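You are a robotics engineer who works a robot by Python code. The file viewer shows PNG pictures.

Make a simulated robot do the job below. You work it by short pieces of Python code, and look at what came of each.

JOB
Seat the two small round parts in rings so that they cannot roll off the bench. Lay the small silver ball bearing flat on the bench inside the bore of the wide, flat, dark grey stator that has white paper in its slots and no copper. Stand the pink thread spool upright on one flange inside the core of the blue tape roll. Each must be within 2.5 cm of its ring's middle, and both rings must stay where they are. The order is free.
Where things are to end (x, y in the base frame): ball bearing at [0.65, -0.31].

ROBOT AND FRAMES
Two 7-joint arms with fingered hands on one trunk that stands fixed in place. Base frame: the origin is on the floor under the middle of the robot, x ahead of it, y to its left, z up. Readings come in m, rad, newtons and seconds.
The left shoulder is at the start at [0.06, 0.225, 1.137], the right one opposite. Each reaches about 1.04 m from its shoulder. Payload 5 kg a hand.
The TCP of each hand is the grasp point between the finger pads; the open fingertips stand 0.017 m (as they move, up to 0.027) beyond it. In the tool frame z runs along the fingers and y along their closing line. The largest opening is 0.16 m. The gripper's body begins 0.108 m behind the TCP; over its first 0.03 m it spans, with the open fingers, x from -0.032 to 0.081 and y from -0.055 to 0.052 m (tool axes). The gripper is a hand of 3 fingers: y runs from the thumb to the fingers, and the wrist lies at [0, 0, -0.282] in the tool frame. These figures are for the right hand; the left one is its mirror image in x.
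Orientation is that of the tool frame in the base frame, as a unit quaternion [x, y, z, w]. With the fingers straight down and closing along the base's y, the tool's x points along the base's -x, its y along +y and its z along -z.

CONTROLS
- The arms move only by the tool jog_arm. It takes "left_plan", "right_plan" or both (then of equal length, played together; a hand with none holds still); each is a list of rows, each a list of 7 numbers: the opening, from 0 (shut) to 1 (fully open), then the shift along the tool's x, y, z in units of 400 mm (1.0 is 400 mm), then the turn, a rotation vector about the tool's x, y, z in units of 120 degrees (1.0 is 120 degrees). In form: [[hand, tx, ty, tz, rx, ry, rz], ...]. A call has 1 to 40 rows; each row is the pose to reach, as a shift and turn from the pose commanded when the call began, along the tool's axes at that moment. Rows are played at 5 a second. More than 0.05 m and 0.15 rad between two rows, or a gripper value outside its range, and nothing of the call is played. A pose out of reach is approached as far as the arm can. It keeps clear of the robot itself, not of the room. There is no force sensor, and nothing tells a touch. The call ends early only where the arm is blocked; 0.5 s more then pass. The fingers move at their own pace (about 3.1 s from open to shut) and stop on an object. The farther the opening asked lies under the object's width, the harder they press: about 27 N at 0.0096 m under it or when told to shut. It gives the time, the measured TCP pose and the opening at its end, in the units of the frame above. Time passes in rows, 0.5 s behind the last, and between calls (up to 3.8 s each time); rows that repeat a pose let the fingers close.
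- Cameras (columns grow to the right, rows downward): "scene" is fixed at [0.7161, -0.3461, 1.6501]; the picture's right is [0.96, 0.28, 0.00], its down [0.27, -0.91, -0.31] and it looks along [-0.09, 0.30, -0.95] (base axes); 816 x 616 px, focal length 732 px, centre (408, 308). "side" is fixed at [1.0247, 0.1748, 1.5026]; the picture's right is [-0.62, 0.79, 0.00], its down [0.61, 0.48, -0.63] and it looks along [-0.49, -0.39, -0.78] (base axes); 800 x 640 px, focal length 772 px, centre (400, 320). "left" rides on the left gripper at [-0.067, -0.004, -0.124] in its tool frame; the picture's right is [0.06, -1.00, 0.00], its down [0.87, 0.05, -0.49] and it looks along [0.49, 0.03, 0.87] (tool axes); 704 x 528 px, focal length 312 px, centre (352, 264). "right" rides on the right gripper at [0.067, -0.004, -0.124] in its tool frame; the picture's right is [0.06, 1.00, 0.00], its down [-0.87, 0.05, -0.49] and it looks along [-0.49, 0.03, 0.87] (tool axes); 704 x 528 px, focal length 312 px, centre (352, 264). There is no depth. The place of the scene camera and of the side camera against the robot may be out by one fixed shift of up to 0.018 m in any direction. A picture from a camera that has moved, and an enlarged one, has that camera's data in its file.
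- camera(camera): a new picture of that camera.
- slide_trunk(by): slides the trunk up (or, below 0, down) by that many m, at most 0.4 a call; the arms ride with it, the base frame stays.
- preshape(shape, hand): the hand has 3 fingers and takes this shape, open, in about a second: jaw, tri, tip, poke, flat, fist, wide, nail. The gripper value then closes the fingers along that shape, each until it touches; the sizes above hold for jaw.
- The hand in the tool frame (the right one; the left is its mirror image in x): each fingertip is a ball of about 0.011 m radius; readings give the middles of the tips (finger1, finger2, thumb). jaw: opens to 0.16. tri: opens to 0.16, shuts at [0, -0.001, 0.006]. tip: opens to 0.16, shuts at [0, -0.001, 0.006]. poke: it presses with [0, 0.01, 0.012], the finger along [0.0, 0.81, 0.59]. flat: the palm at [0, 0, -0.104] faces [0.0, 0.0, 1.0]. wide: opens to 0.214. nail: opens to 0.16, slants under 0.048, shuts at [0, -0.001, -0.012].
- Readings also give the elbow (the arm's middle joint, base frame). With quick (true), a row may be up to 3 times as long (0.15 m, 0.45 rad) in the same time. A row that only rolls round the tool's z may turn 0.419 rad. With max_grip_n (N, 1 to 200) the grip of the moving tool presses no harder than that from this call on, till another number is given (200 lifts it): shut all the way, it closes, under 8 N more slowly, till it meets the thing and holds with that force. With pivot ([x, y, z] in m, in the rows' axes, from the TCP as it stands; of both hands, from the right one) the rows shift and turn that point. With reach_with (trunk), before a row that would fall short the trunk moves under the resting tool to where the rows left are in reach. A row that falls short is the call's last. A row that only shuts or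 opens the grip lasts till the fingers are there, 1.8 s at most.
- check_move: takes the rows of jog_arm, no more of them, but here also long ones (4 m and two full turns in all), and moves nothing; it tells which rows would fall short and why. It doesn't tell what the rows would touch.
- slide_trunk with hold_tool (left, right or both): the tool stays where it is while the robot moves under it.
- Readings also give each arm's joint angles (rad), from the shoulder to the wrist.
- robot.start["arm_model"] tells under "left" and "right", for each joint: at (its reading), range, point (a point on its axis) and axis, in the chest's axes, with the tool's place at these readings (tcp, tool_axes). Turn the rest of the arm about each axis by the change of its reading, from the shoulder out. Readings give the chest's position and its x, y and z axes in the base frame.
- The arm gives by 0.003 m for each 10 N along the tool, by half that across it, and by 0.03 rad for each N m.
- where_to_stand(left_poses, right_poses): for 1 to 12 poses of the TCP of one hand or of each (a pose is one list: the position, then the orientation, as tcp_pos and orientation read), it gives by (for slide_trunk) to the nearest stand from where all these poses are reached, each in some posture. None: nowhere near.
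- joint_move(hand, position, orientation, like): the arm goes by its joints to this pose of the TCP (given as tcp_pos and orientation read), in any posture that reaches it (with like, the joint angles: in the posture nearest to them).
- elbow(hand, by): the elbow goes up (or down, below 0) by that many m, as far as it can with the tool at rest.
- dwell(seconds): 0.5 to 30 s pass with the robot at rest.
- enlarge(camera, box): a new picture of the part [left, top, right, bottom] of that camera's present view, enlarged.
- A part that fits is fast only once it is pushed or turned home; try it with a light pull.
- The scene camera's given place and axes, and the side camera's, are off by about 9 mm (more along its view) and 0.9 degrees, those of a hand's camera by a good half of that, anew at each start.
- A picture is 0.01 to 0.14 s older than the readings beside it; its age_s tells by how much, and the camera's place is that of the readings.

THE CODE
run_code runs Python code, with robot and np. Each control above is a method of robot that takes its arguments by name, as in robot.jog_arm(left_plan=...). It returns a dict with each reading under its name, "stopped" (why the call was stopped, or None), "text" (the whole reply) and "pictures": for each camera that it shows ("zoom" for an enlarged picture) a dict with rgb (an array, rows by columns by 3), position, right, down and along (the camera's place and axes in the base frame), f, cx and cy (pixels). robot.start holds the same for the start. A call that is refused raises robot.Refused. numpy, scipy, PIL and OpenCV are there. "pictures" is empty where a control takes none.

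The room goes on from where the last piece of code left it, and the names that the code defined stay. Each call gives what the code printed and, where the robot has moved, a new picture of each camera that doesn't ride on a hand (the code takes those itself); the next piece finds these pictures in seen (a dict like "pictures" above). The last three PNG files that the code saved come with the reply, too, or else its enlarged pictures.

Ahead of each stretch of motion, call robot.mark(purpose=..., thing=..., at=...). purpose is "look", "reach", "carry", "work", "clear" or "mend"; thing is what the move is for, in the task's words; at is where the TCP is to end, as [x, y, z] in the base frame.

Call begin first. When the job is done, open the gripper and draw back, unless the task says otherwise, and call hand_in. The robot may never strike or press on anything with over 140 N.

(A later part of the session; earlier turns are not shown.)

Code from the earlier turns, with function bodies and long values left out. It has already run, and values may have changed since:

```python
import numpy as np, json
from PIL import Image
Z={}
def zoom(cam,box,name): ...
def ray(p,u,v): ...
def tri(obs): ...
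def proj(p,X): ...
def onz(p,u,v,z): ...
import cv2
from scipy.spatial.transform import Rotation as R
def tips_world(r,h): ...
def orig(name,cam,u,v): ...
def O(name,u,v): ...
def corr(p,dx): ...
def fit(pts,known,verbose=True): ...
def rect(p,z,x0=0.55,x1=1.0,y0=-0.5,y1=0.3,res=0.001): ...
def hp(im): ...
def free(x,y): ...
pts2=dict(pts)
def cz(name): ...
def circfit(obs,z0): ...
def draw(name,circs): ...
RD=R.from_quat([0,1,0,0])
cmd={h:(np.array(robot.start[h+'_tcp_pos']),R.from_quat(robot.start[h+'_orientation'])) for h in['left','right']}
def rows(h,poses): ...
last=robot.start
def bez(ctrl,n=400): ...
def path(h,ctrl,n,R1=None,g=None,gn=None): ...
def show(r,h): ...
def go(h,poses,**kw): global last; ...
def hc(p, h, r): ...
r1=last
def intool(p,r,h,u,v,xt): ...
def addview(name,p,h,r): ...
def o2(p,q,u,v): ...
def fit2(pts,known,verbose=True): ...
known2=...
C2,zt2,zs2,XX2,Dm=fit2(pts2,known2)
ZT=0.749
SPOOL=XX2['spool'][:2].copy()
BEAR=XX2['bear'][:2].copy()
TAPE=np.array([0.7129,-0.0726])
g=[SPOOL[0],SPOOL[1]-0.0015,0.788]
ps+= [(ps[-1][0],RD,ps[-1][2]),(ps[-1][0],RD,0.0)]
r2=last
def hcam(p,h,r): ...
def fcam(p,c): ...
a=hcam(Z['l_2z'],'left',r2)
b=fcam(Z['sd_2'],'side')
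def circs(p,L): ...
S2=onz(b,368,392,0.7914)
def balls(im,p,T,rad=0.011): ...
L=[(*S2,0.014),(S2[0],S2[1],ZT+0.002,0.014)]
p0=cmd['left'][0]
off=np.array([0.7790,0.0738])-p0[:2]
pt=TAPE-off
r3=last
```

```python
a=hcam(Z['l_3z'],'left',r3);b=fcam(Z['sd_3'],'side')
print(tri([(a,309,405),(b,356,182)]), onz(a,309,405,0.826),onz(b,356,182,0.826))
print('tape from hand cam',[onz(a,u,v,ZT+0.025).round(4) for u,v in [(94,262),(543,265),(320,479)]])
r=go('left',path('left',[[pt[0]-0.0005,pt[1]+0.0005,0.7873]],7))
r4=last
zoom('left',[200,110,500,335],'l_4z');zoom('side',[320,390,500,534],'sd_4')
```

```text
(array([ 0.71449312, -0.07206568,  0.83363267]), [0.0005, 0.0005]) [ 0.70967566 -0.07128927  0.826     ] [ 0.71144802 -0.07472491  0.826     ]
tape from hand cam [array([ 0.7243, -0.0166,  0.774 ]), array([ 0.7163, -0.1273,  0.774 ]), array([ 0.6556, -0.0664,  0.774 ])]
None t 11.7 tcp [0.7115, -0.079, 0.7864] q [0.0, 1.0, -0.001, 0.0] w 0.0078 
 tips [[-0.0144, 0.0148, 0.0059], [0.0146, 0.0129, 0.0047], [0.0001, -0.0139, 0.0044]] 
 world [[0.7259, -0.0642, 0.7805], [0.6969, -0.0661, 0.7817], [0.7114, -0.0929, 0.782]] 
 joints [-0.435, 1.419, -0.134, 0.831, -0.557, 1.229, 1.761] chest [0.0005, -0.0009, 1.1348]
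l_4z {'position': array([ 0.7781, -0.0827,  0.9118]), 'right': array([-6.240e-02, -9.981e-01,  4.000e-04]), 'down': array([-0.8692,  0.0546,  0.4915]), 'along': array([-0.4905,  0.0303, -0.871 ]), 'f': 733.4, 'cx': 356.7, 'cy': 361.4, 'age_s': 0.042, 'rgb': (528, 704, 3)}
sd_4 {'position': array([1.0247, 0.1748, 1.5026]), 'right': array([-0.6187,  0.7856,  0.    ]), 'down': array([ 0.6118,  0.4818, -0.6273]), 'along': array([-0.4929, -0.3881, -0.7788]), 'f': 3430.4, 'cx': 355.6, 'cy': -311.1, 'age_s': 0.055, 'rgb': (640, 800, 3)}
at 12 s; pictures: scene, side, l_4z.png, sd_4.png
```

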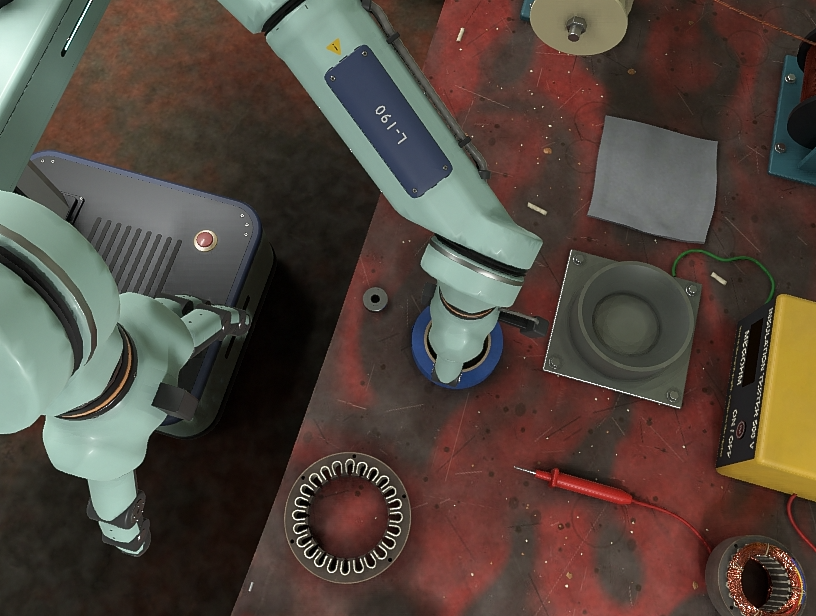

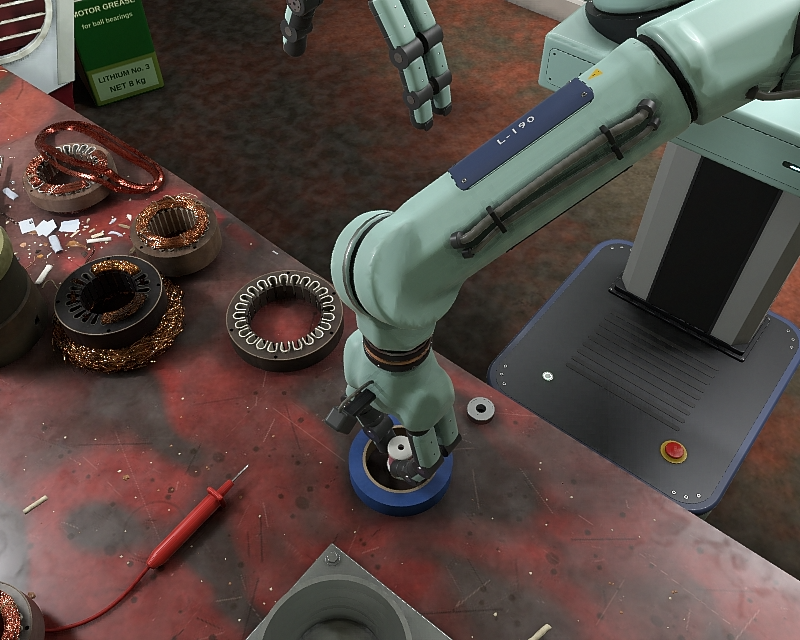

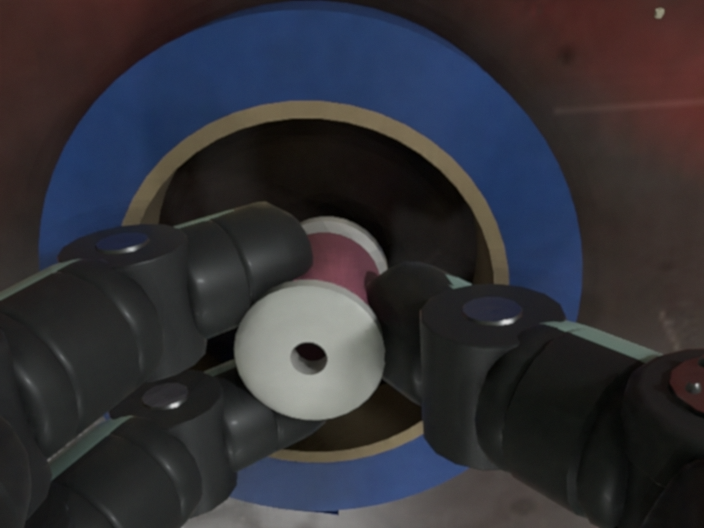

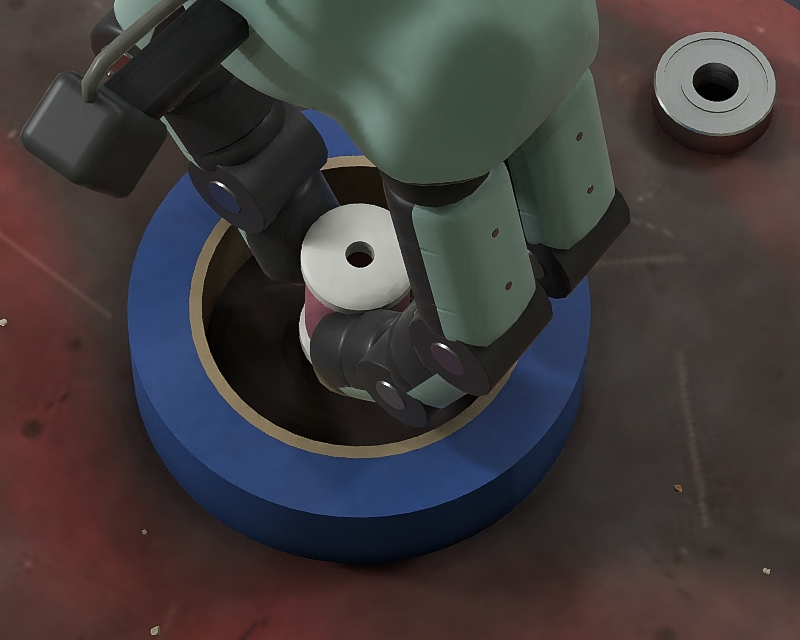

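```python
a=hcam(Z['l_4z'],'left',r4);b=fcam(Z['sd_4'],'side')
print(tri([(a,309,358),(b,360,254)]))
for nm,rr,w in [('l_1s',r1,(193,470,326,331)),('l_2z',r2,(199,375,272,287)),('l_3z',r3,(235,385,398,309)),('l_4z',r4,(234,384,351,309))]:
    p=hcam(Z[nm],'left',rr);d=0.028*p['f']/(w[1]-w[0])
    X=p['position']+d*(p['along']+p['right']*(w[3]-p['cx'])/p['f']+p['down']*(w[2]-p['cy'])/p['f'])
    print(nm,X.round(4),(X-rr['left_tcp_pos']).round(4))
```

```text
(array([ 0.71269072, -0.07250632,  0.79683007]), [0.0001, 0.0001])
l_1s [0.7774 0.0686 0.7902] [-0.0019  0.0011 -0.0494]
l_2z [0.7799 0.0744 0.7913] [0.0026 0.007  0.0039]
l_3z [ 0.713  -0.0718  0.8293] [-0.0012  0.0075  0.0078]
l_4z [ 0.7126 -0.0723  0.7939] [0.0011 0.0067 0.0075]
at 12 s; pictures: none, as the robot has not moved
```

```python
p=cmd['left'][0].copy()
robot.mark(purpose='carry',thing='pink thread spool',at=(p+[0,0,-0.0027]).tolist())
q=p+[0,0,-0.0027]
r=go('left',[(p+[0,0,-0.0017],RD,0.0),(q,RD,0.0)])
robot.mark(purpose='clear',thing='pink thread spool',at=[q[0],q[1]+0.0045,0.84])
W=lambda w:w/0.16
ps=[(q,RD,W(0.018)),(q+[0,0.002,0.0005],RD,W(0.024)),(q+[0,0.004,0.001],RD,W(0.028))]
r=go('left',ps);r5=last
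zoom('left',[200,110,500,335],'l_5z');zoom('side',[320,390,500,534],'sd_5')
```

```text
None t 12.3 tcp [0.7128, -0.0788, 0.7839] q [0.0, 1.0, -0.001, 0.0] w 0.0078 
 tips [[-0.0144, 0.0148, 0.0059], [0.0146, 0.0129, 0.0047], [0.0001, -0.0139, 0.0044]] 
 world [[0.7272, -0.064, 0.778], [0.6982, -0.0659, 0.7792], [0.7127, -0.0927, 0.7795]] 
 joints [-0.433, 1.424, -0.134, 0.826, -0.557, 1.229, 1.761] chest [0.0005, -0.0008, 1.1348]
None t 14.1 tcp [0.7123, -0.0754, 0.7857] q [0.0, 1.0, -0.001, 0.0] w 0.0277 
 tips [[-0.0146, 0.0239, 0.0063], [0.0146, 0.0239, 0.0066], [-0.0002, -0.0256, 0.0045]] 
 world [[0.7269, -0.0515, 0.7794], [0.6977, -0.0515, 0.7791], [0.7125, -0.101, 0.7813]] 
 joints [-0.429, 1.414, -0.134, 0.841, -0.555, 1.218, 1.761] chest [0.0006, -0.0008, 1.1348]
l_5z {'position': array([ 0.7791, -0.0775,  0.9087]), 'right': array([-6.150e-02, -9.981e-01,  2.000e-04]), 'down': array([-0.8691,  0.0538,  0.4917]), 'along': array([-0.4907,  0.0301, -0.8708]), 'f': 733.4, 'cx': 356.7, 'cy': 361.4, 'age_s': 0.031, 'rgb': (528, 704, 3)}
sd_5 {'position': array([1.0247, 0.1748, 1.5026]), 'right': array([-0.6187,  0.7856,  0.    ]), 'down': array([ 0.6118,  0.4818, -0.6273]), 'along': array([-0.4929, -0.3881, -0.7788]), 'f': 3430.4, 'cx': 355.6, 'cy': -311.1, 'age_s': 0.045, 'rgb': (640, 800, 3)}
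at 14 s; pictures: scene, side, l_5z.png, sd_5.png
```

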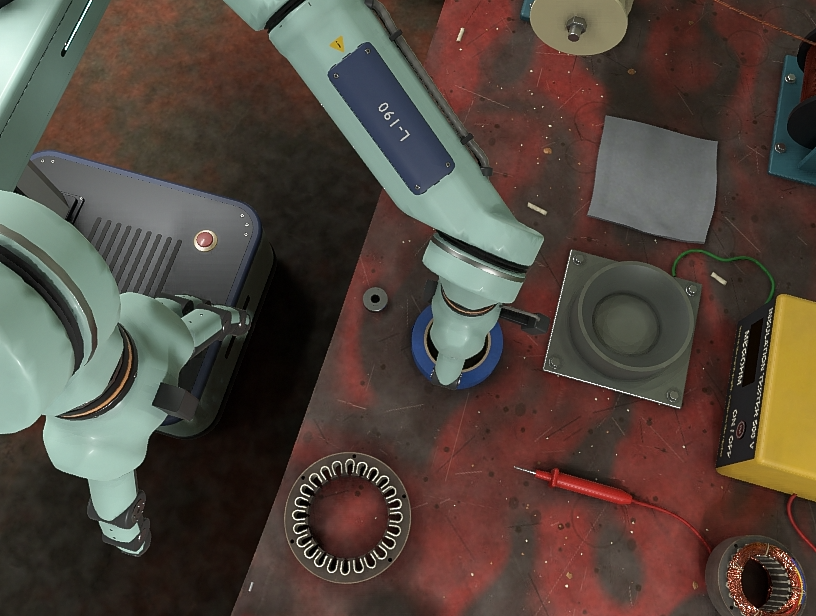

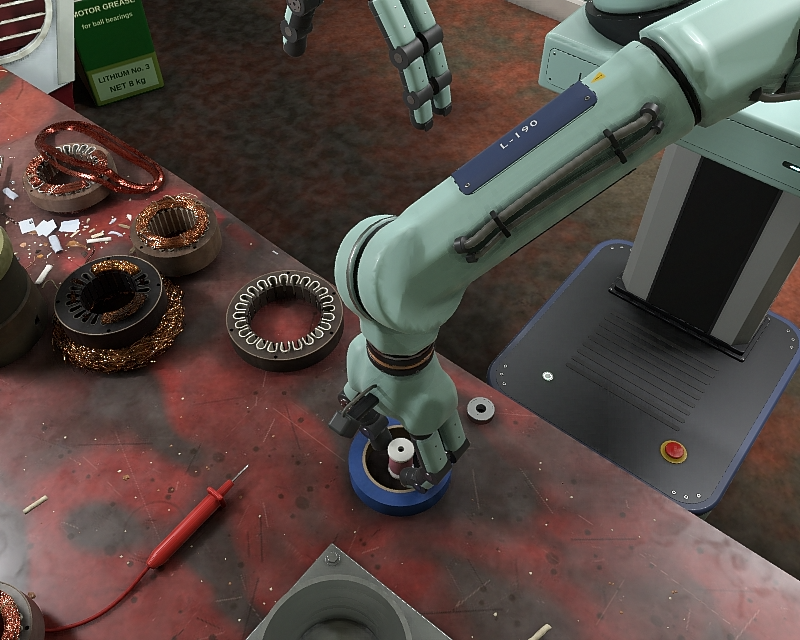

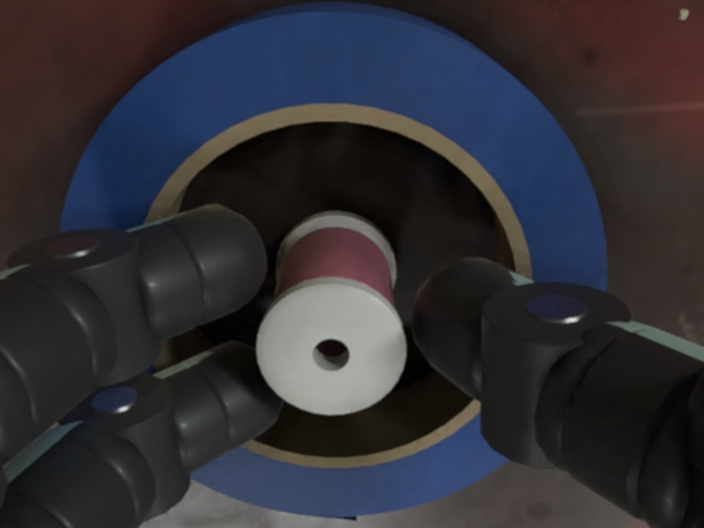

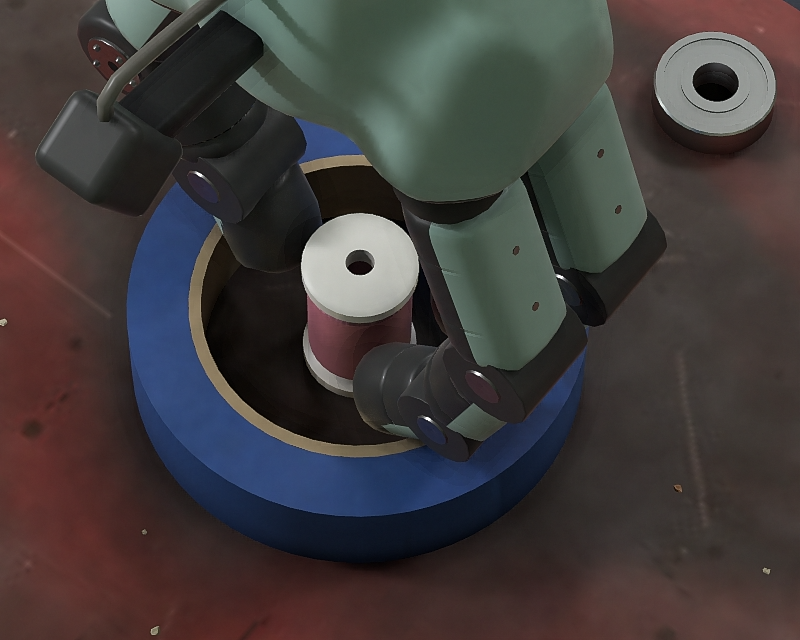

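```python
a=hcam(Z['l_5z'],'left',r5);b=fcam(Z['sd_5'],'side')
def tool(X,r,h): return R.from_quat(r[h+'_orientation']).inv().apply(np.array(X)-r[h+'_tcp_pos']).round(4)
for n,ua,ub in [('f1 dist',(73,246),(430,430)),('th dist',(557,308),(202,185))]:
    X,e=tri([(a,*ua),(b,*ub)]);print(n,tool(X,r5,'left'),e)
print('f1 mid',intool(b,r5,'left',481,385,-0.028))
p=cmd['left'][0].copy()
end=[0.66,0.19,0.96]
robot.mark(purpose='clear',thing='pink thread spool',at=end)
up=[(p+[0,0,dz],RD,W(w)) for dz,w in [(0.002,0.028),(0.006,0.032),(0.013,0.038),(0.024,0.047),(0.040,0.056)]]
B=bez([p+[0,0,0.040],p+[0,0,0.13],[0.68,0.06,0.96],end]);s=np.r_[0,np.cumsum(np.linalg.norm(np.diff(B,axis=0),axis=1))]
st=np.array([0.022,0.029,0.036,0.041,0.044,0.044,0.041,0.035,0.027,0.018,0.009,0.003]);cs=np.cumsum(st)/st.sum()*s[-1]
print(s[-1],st.sum())
for i,c in enumerate(cs): up.append((np.array([np.interp(c,s,B[:,k]) for k in range(3)]),RD,min(1,W(0.056+0.0095*(i+1)))))
r=go('left',up)
zoom('side',[335,400,465,530],'sd_6');zoom('scene',[398,282,518,402],'sc_6')
```

```text
f1 dist [-0.0266  0.044  -0.0121] [0.0003, 0.0003]
th dist [-0.0158 -0.0327 -0.024 ] [0.0009, 0.0009]
f1 mid [-0.028   0.0582 -0.0537]
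0.3293314071505035 0.3490000000000001
None t 18.0 tcp [0.6592, 0.1899, 0.9618] q [0.0, 1.0, -0.001, 0.0] w 0.1056 
 tips [[-0.0153, 0.066, 0.0055], [0.0153, 0.0661, 0.0057], [0.0004, -0.0678, 0.0053]] 
 world [[0.6745, 0.2559, 0.9562], [0.6439, 0.256, 0.956], [0.6588, 0.1221, 0.9566]] 
 joints [-0.223, 0.745, -0.171, 1.487, -0.592, 1.136, 1.524] chest [0.0012, -0.0003, 1.1387]
sd_6 {'position': array([1.0247, 0.1748, 1.5026]), 'right': array([-0.6187,  0.7856,  0.    ]), 'down': array([ 0.6118,  0.4818, -0.6273]), 'along': array([-0.4929, -0.3881, -0.7788]), 'f': 3799.8, 'cx': 400.0, 'cy': -393.8, 'age_s': 0.069, 'rgb': (640, 800, 3)}
sc_6 {'position': array([ 0.7161, -0.3461,  1.6501]), 'right': array([0.9599, 0.2804, 0.    ]), 'down': array([ 0.2661, -0.911 , -0.3149]), 'along': array([-0.0883,  0.3023, -0.9491]), 'f': 3758.6, 'cx': 151.3, 'cy': 133.5, 'age_s': 0.081, 'rgb': (616, 816, 3)}
at 19 s; pictures: scene, side, sd_6.png, sc_6.png
```

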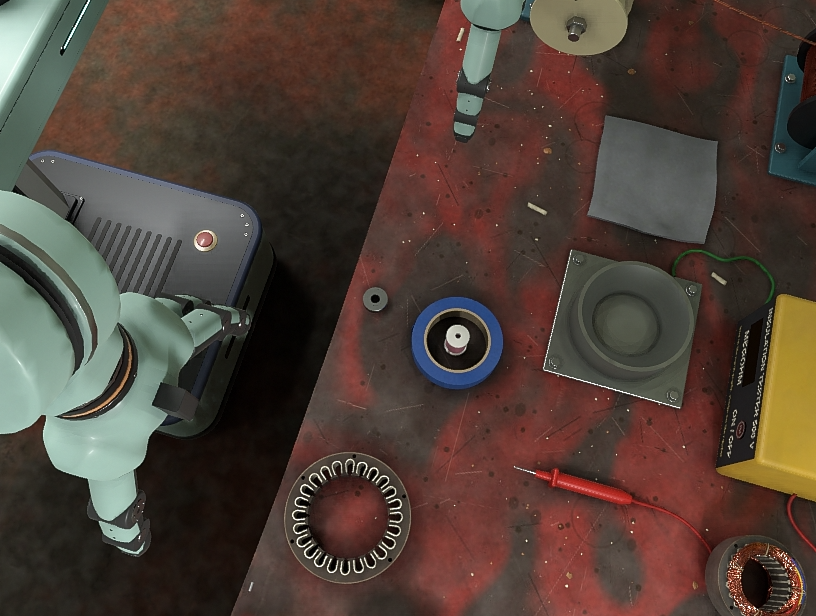

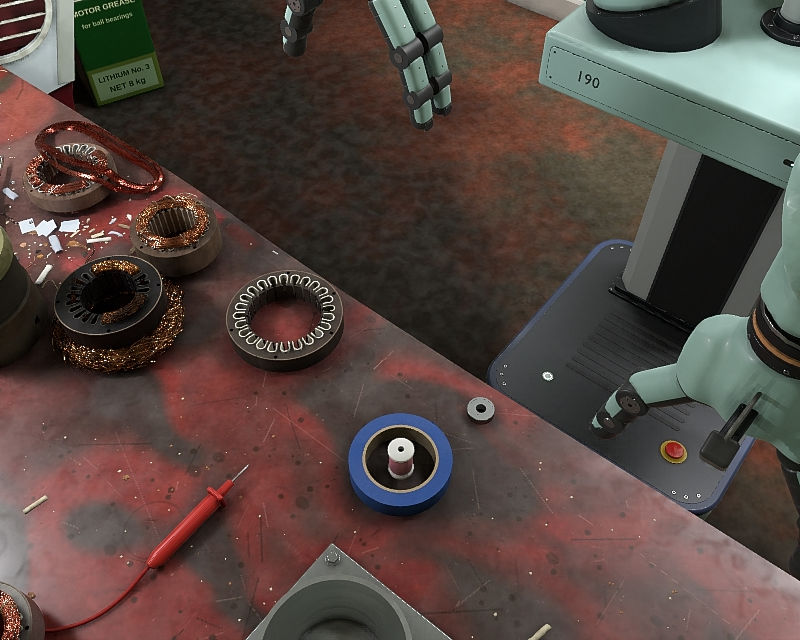

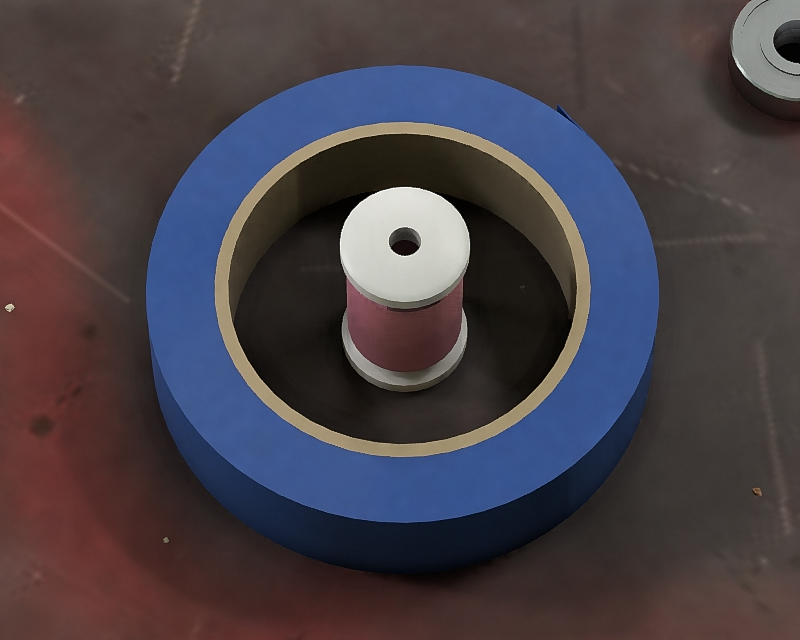

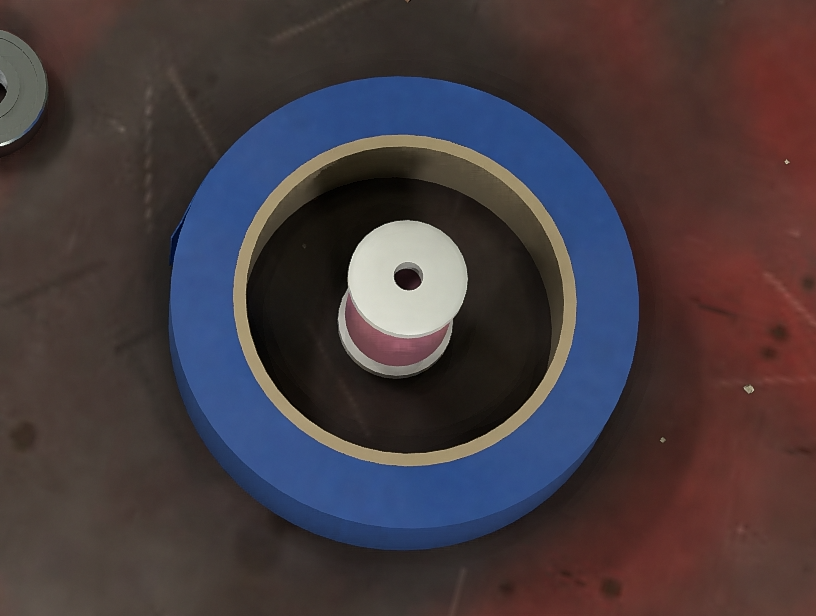

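```python
tgt=[BEAR[0],BEAR[1]-0.003,0.80]
robot.mark(purpose='reach',thing='ball bearing',at=[tgt[0],tgt[1],0.7675])
r=go('right',path('right',[[0.57,-0.13,0.99],[tgt[0],tgt[1],0.92],tgt],16,R1=RD,g=0.049/0.16,gn=12))
r6=last
pr6=robot.camera(camera='right')['pictures']['right'];Image.fromarray(pr6['rgb']).save('r6.png')
zoom('right',[210,140,510,365],'r_6z');zoom('side',[400,310,560,438],'sd_7')
Image.fromarray(pr6['rgb']).save('r6.png')
```

```text
None t 22.1 tcp [0.5983, -0.0473, 0.7987] q [0.0, 1.0, 0.0, 0.0] w 0.0497 
 tips [[0.0151, 0.0352, 0.0064], [-0.0159, 0.0345, 0.0063], [0.0002, -0.0356, 0.0052]] 
 world [[0.5832, -0.0121, 0.7923], [0.6142, -0.0128, 0.7924], [0.5981, -0.0829, 0.7935]] 
 joints [-0.19, 1.011, 0.108, 1.655, -0.916, 0.815, -0.935] chest [0.0014, -0.0002, 1.1387]
r_6z {'position': array([ 0.5315, -0.0517,  0.9235]), 'right': array([-0.0623,  0.998 ,  0.001 ]), 'down': array([0.8696, 0.0538, 0.4908]), 'along': array([ 0.4897,  0.0315, -0.8712]), 'f': 733.4, 'cx': 333.2, 'cy': 291.0, 'age_s': 0.028, 'rgb': (528, 704, 3)}
sd_7 {'position': array([1.0247, 0.1748, 1.5026]), 'right': array([-0.6187,  0.7856,  0.    ]), 'down': array([ 0.6118,  0.4818, -0.6273]), 'along': array([-0.4929, -0.3881, -0.7788]), 'f': 3859.2, 'cx': 0.0, 'cy': 50.0, 'age_s': 0.095, 'rgb': (640, 800, 3)}
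at 22 s; pictures: scene, side, r_6z.png, sd_7.png, r6.png
```

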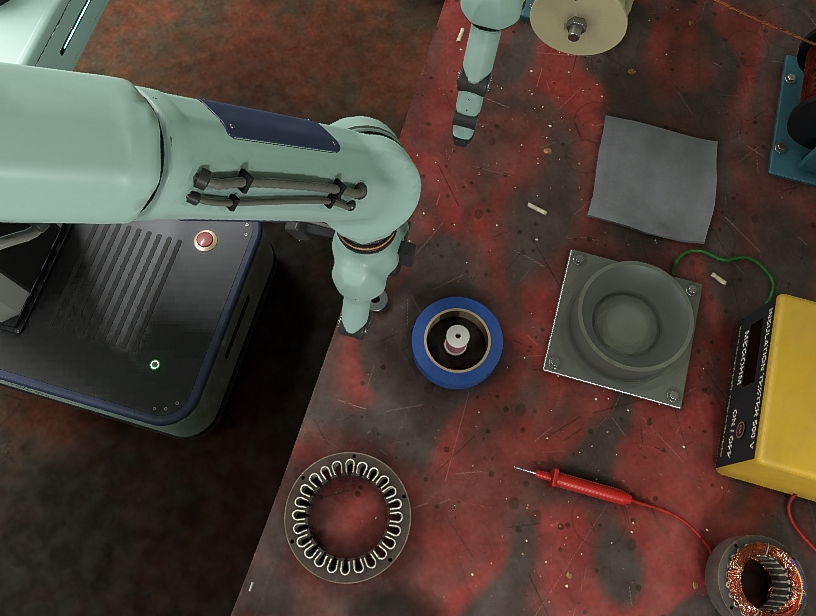

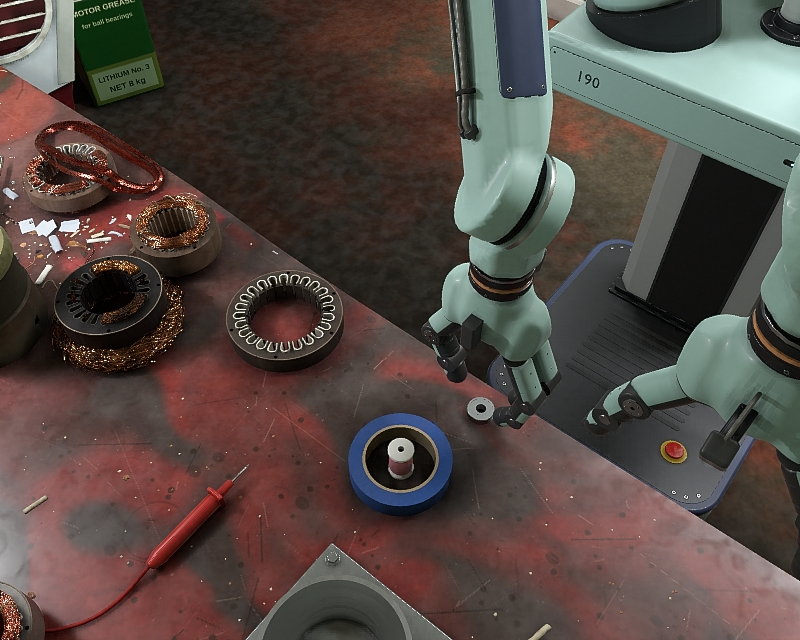

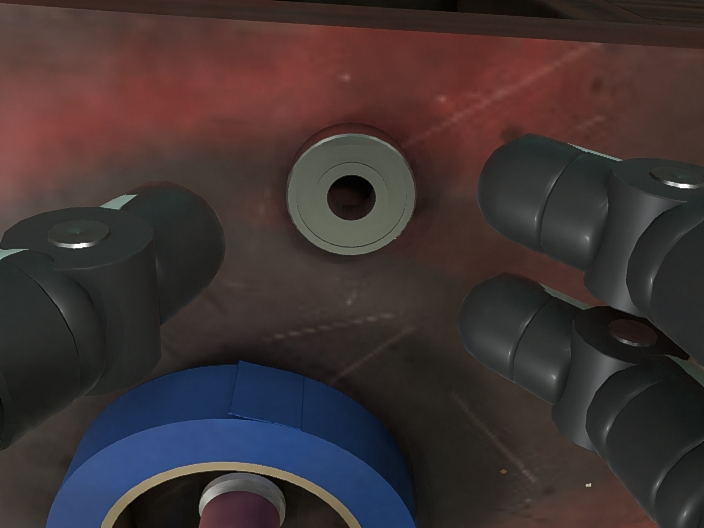

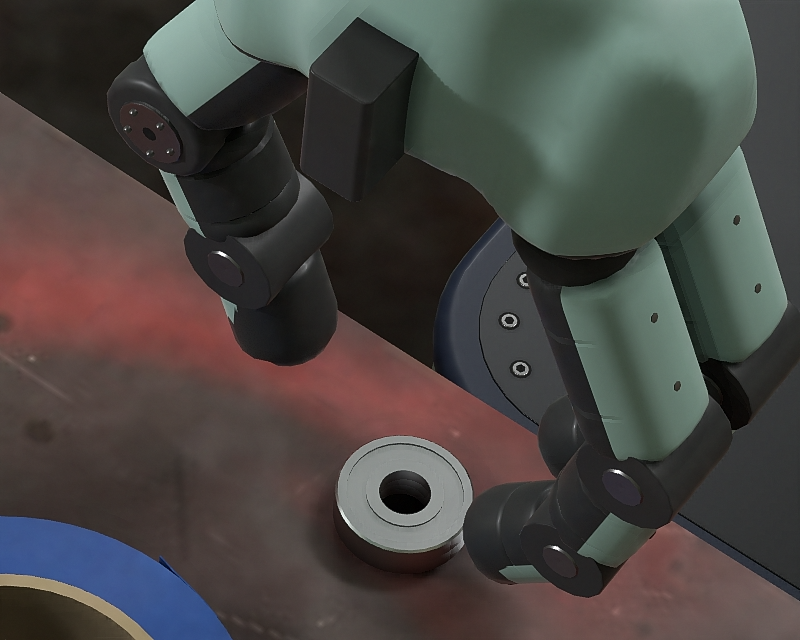

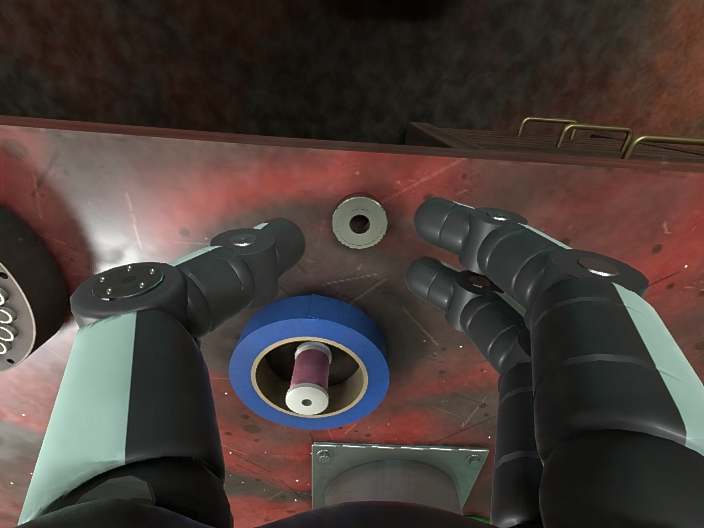

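```python
addview('r6',pr6,'right',r6)
oR=lambda u,v:('r6',o2(Z['r_6z'],pr6,u,v))
pts3={k:list(v) for k,v in pts2.items() if k[0]!='m' or int(k[1:])%2==0}
pts3['bear']=pts3['bear']+[oR(351,198)]
pts3['t4']=[oR(345,76),O('r_bear',345,134),O('sd_bear',518,178),O('sc_bear',202,287),O('l_bear',323,353)]
pts3['t5']=[oR(442,98),O('r_bear',440,156),O('sd_bear',678,313),O('sc_bear',287,124),O('l_bear',222,343)]
pts3['t6']=[oR(503,470),O('sd_3',677,488),O('l_tape',38,371)]
pts3['t7']=[oR(588,485),O('sd_3',766,570)]
pts3['spool2']=[O('sd_6',405,241),O('sc_6',408,276),('r6',np.array([307.,403.]))]
T6=tips_world(r6,'right')
known3=known2+[(oR(166,240),T6[2]),(oR(530,187),T6[0]),(oR(506,320),T6[1]),(O('sd_7',285,314),T6[2]),(O('sd_7',508,532),T6[1]),(O('sd_7',582,432),T6[0])]
C2,zt2,zs2,XX2,Dm=fit2(pts3,known3)
def zc(name,view):
    q=dict(Z[name])
    for k in ['position','right','down','along']: q[k]=C2[view][k]
    return q
a=zc('r_6z','r6');b=zc('sd_7','side')
for n,ua,ub,t in [('thumb',(166,240),(285,314),T6[2]),('f1',(530,187),(582,432),T6[0]),('f2',(506,320),(508,532),T6[1])]:
    print(n,tri([(a,*ua),(b,*ub)]),t)
Image.fromarray(balls(circs(a,[(*XX2['bear'],0.016)]),a,T6)).save('a.png');Image.fromarray(balls(circs(b,[(*XX2['bear'],0.016),(*XX2['bear'][:2],zt2,0.016)]),b,T6)).save('b.png')
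```

```text
cost 18.42892392557016 shift [ 0.0004  0.0079 -0.0002] zt 0.750106315268687 zs 0.7778723103673313
scene [-0.0057  0.0125 -0.0112] [ 0.03 -0.86 -0.22]
side [ 0.0061 -0.0038  0.0105] [0.01 0.05 0.36]
left [-0.0013 -0.0027 -0.0028] [0.02 0.36 0.1 ]
right [-0.0017 -0.0022 -0.003 ] [-0.06  0.04  0.22]
bear [ 0.6002 -0.0454  0.7601] [[0.1, -0.1], [-0.1, -0.1], [-0.1, 0.0], [-0.1, 0.1], [0.1, -0.0], [0.0, -0.0]]
spool [0.78   0.0682 0.7927] [[-0.1, 0.1], [-0.0, 0.0], [-0.0, -0.1], [-0.0, 0.1]]
hA [ 0.6348 -0.2424  0.7779] [[0.0, 0.1], [0.1, -0.0], [0.0, 0.0]]
hB [ 0.7027 -0.2698  0.7779] [[-0.1, -0.0], [0.0, 0.1], [-0.0, 0.1]]
hC [ 0.7069 -0.3398  0.7778] [[-0.1, 0.0], [0.0, -0.0], [0.0, 0.1]]
hD [ 0.5963 -0.3514  0.7779] [[0.0, 0.0], [0.1, 0.0], [-0.1, 0.0]]
hE [ 0.586  -0.282   0.7779] [[0.0, 0.1], [0.0, -0.0], [0.1, -0.0]]
t2 [ 0.6776 -0.3006  0.7499] [[-0.1, -0.0], [-0.0, 0.1]]
t3 [0.7792 0.097  0.7502] [[0.1, -0.1], [0.1, 0.1], [-0.1, -0.2]]
t4 [ 0.5736 -0.0485  0.75  ] [[-0.0, 0.0], [0.1, -0.0], [0.0, -0.1], [0.0, 0.1], [-0.1, -0.0]]
t5 [ 0.5774 -0.0248  0.75  ] [[0.0, -0.0], [0.1, -0.0], [0.0, 0.1], [0.1, 0.1], [0.2, 0.1]]
t6 [0.6946 0.0102 0.7499] [[-0.0, 0.0], [0.1, 0.0], [0.0, 0.0]]
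t7 [0.699  0.0387 0.7504] [[0.1, -0.1], [-0.1, 0.0]]
spool2 [ 0.7132 -0.0727  0.7932] [[0.0, 0.0], [0.1, -0.1], [-0.1, -0.0]]
[('scene', [1.6, -3.0]), ('scene', [-0.9, 0.1]), ('scene', [-2.6, -0.3]), ('side', [-1.6, -0.1]), ('side', [-2.5, 0.6]), ('side', [1.6, 0.6]), ('side', [1.2, -0.0]), ('l1', [2.2, -1.1]), ('l1', [0.7, 1.3]), ('l1', [2.7, 1.8]), ('r6', [1.1, 0.5]), ('r6', [0.7, 0.5]), ('r6', [-2.1, 1.5]), ('side', [0.2, 1.0]), ('side', [-0.9, 0.4]), ('side', [0.4, 2.1])]
sd zt 0.0010639371769294707 bear [0.00063232 0.00055402 0.00106447]
thumb (array([ 0.59755821, -0.08343297,  0.7941654 ]), [0.0002, 0.0002]) [ 0.5981 -0.0829  0.7935]
f1 (array([ 0.58230231, -0.01326677,  0.79435377]), [0.0002, 0.0002]) [ 0.5832 -0.0121  0.7923]
f2 (array([ 0.61315223, -0.0121107 ,  0.79268937]), [0.0001, 0.0001]) [ 0.6142 -0.0128  0.7924]
at 22 s; pictures: a.png, b.png
```

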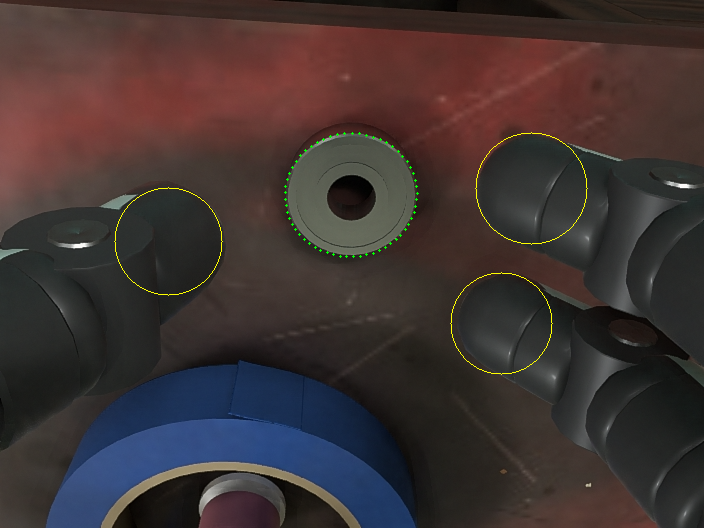

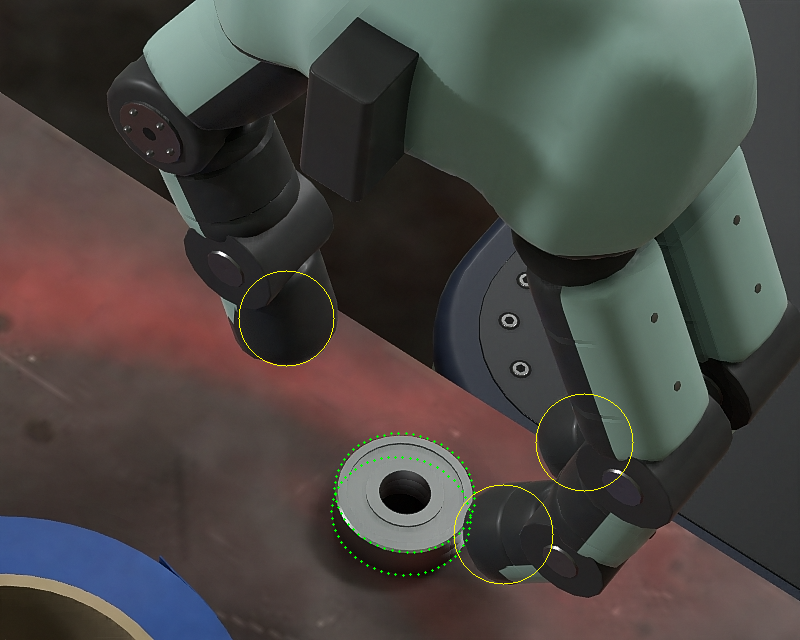

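```python
ZT=0.750;BEAR=XX2['bear'][:2].copy()
g=[BEAR[0]+0.0007,BEAR[1]-0.0037,0.7678]
robot.mark(purpose='reach',thing='ball bearing',at=g)
ps=path('right',[[g[0],g[1],0.785],g],6)
ps+=[(ps[-1][0],RD,ps[-1][2]),(ps[-1][0],RD,0.0)]
r=go('right',ps,max_grip_n=8);r7=last
zoom('right',[210,150,510,375],'r_7z');zoom('side',[410,325,560,445],'sd_8')
```

```text
None t 24.5 tcp [0.6003, -0.0476, 0.7683] q [0.0, 1.0, 0.001, 0.0] w 0.034 
 tips [[0.0145, 0.0267, 0.0064], [-0.0153, 0.027, 0.0062], [-0.0002, -0.0282, 0.0049]] 
 world [[0.5858, -0.0209, 0.762], [0.6156, -0.0206, 0.7622], [0.6005, -0.0758, 0.7633]] 
 joints [-0.182, 1.07, 0.091, 1.632, -0.925, 0.766, -0.911] chest [0.0012, -0.0001, 1.1387]
r_7z {'position': array([ 0.5332, -0.0521,  0.8923]), 'right': array([-0.0633,  0.998 ,  0.0018]), 'down': array([0.869 , 0.0542, 0.4919]), 'along': array([ 0.4908,  0.0327, -0.8706]), 'f': 733.4, 'cx': 333.2, 'cy': 267.5, 'age_s': 0.021, 'rgb': (528, 704, 3)}
sd_8 {'position': array([1.0247, 0.1748, 1.5026]), 'right': array([-0.6187,  0.7856,  0.    ]), 'down': array([ 0.6118,  0.4818, -0.6273]), 'along': array([-0.4929, -0.3881, -0.7788]), 'f': 4116.4, 'cx': -53.3, 'cy': -26.7, 'age_s': 0.088, 'rgb': (640, 800, 3)}
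at 24 s; pictures: scene, side, r_7z.png, sd_8.png
```

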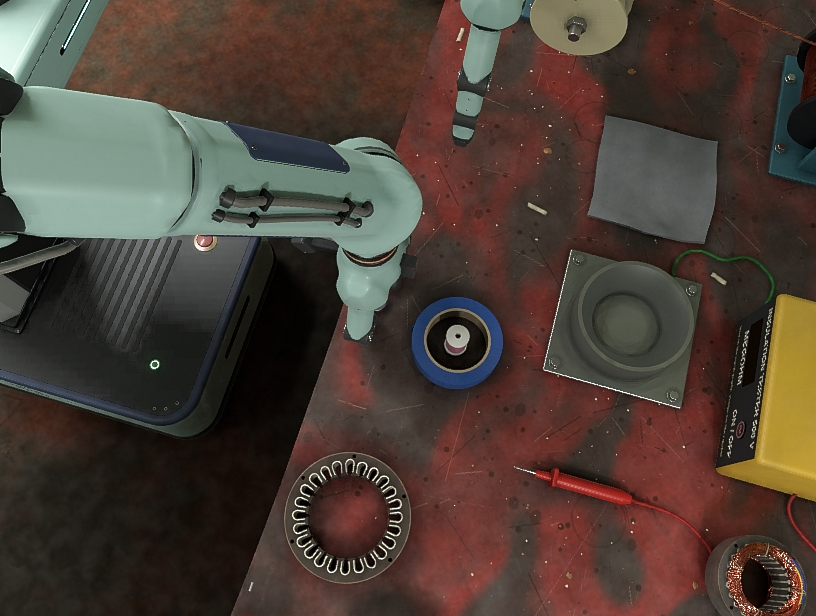

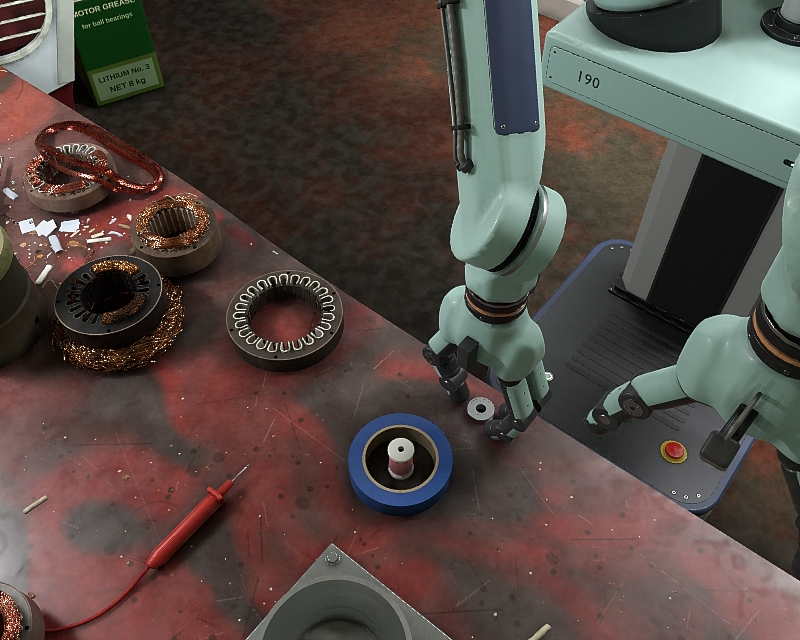

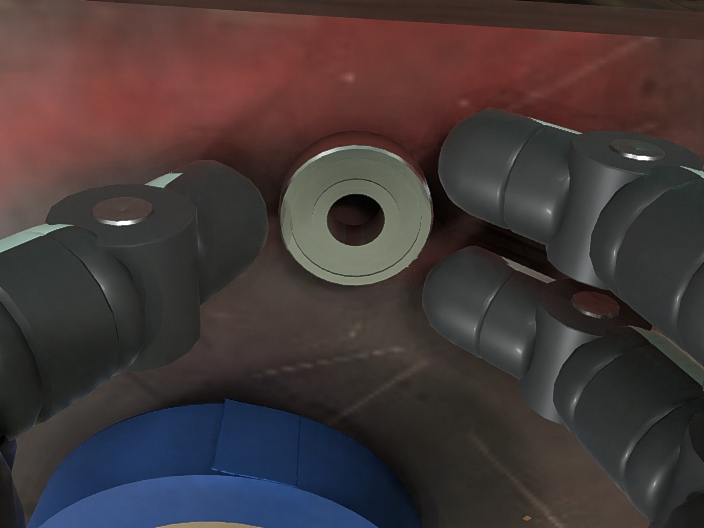

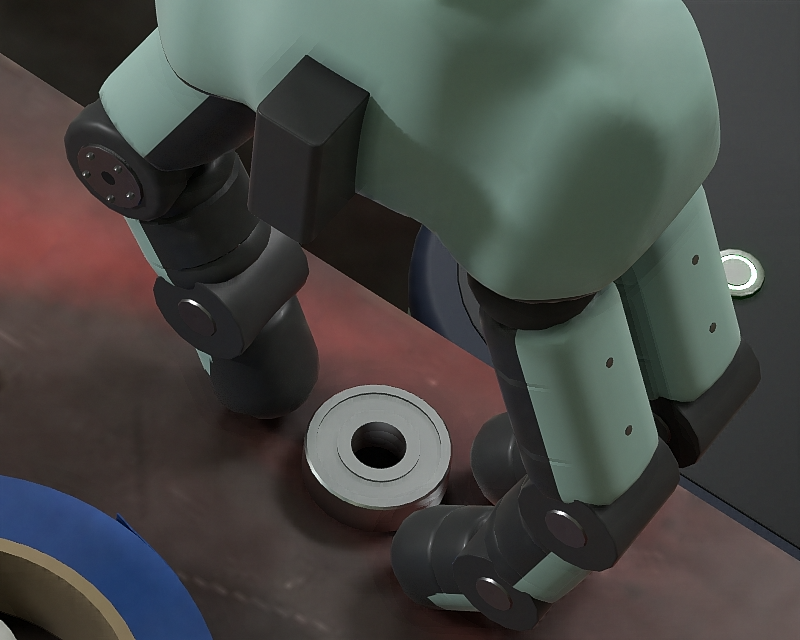

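```python
r=robot.camera(camera='right');print(r['text'])
zoom('right',[210,150,510,375],'r_8z');zoom('side',[410,325,560,445],'sd_9')
```

```text
taken
r_8z {'position': array([ 0.5332, -0.0521,  0.8923]), 'right': array([-0.0633,  0.998 ,  0.0018]), 'down': array([0.869 , 0.0542, 0.4919]), 'along': array([ 0.4908,  0.0327, -0.8706]), 'f': 733.4, 'cx': 333.2, 'cy': 267.5, 'age_s': 0.021, 'rgb': (528, 704, 3)}
sd_9 {'position': array([1.0247, 0.1748, 1.5026]), 'right': array([-0.6187,  0.7856,  0.    ]), 'down': array([ 0.6118,  0.4818, -0.6273]), 'along': array([-0.4929, -0.3881, -0.7788]), 'f': 4116.4, 'cx': -53.3, 'cy': -26.7, 'age_s': 0.088, 'rgb': (640, 800, 3)}
at 24 s; pictures: r_8z.png, sd_9.png
```

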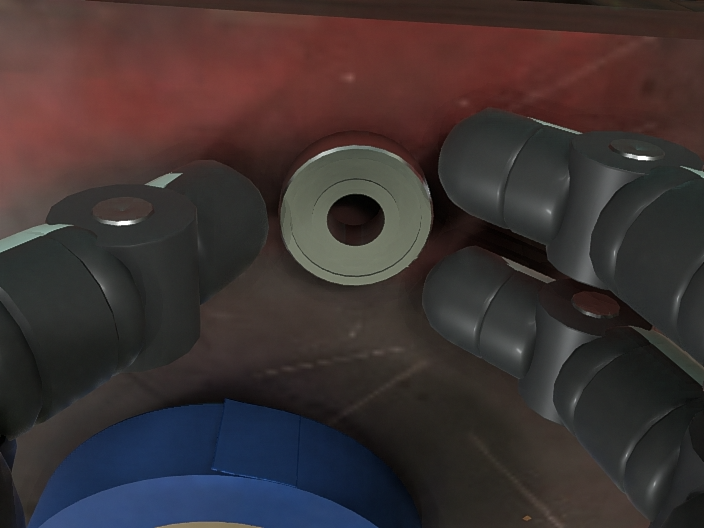

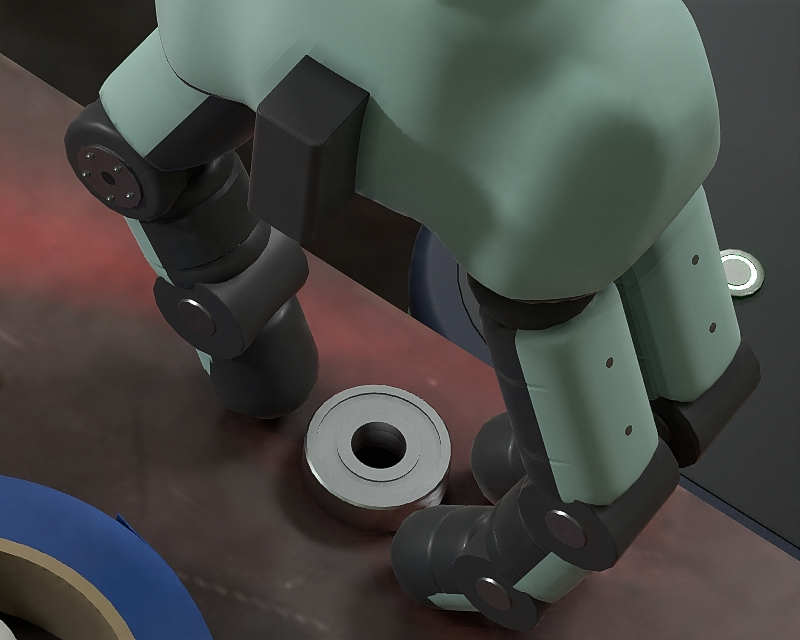

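```python
r=robot.jog_arm(right_plan=[[0,0,0,0,0,0,0]]*2,max_grip_n=8);last=r;r8=r;show(r,'right');print(r['text'])
zoom('right',[210,150,510,375],'r_8z');zoom('side',[410,325,560,445],'sd_9')
```

```text
None t 25.4 tcp [0.6008, -0.0481, 0.7687] q [0.0, 1.0, 0.0, 0.0] w 0.0231 
 tips [[0.0144, 0.0222, 0.0055], [-0.0148, 0.022, 0.0052], [0.0003, -0.0215, 0.0045]] 
 world [[0.5864, -0.0259, 0.7632], [0.6156, -0.0261, 0.7635], [0.6005, -0.0696, 0.7642]] 
 joints [-0.183, 1.07, 0.091, 1.632, -0.925, 0.768, -0.911] chest [0.0012, -0.0003, 1.1387]
time_s: 25.4
left_tcp_pos: [0.6593, 0.1896, 0.9616]
left_orientation: [0.0, 1.0, -0.001, 0.0]
left_gripper_width: 0.1599
left_shape: jaw
left_fingertips: [[-0.0142, 0.09, 0.006], [0.0149, 0.0913, 0.0065], [-0.0001, -0.0911, 0.0053]]
left_joint angles: [-0.223, 0.747, -0.171, 1.485, -0.592, 1.136, 1.524]
left_elbow: [0.3555, 0.2619, 1.4116]
right_tcp_pos: [0.6008, -0.0481, 0.7687]
right_orientation: [0.0, 1.0, 0.0, 0.0]
right_gripper_width: 0.0231
right_shape: jaw
right_fingertips: [[0.0144, 0.0222, 0.0055], [-0.0148, 0.022, 0.0052], [0.0003, -0.0215, 0.0045]]
right_joint angles: [-0.183, 1.07, 0.091, 1.632, -0.925, 0.768, -0.911]
right_elbow: [0.4237, -0.2141, 1.3129]
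right joints allow a turn about the tool's z of: [5.585, -2.269]
trunk travel left (down, up): [-0.525, 0.065]
chest position: [0.0012, -0.0003, 1.1387]
chest axes: [[1.0, -0.0001, -0.0001], [0.0001, 1.0, 0.0001], [0.0001, -0.0001, 1.0]]
r_8z {'position': array([ 0.534 , -0.0522,  0.8932]), 'right': array([-6.28e-02,  9.98e-01,  3.00e-04]), 'down': array([0.869 , 0.0546, 0.4917]), 'along': array([ 0.4907,  0.0311, -0.8708]), 'f': 733.4, 'cx': 333.2, 'cy': 267.5, 'age_s': 0.023, 'rgb': (528, 704, 3)}
sd_9 {'position': array([1.0247, 0.1748, 1.5026]), 'right': array([-0.6187,  0.7856,  0.    ]), 'down': array([ 0.6118,  0.4818, -0.6273]), 'along': array([-0.4929, -0.3881, -0.7788]), 'f': 4116.4, 'cx': -53.3, 'cy': -26.7, 'age_s': 0.057, 'rgb': (640, 800, 3)}
at 25 s; pictures: scene, side, r_8z.png, sd_9.png
```

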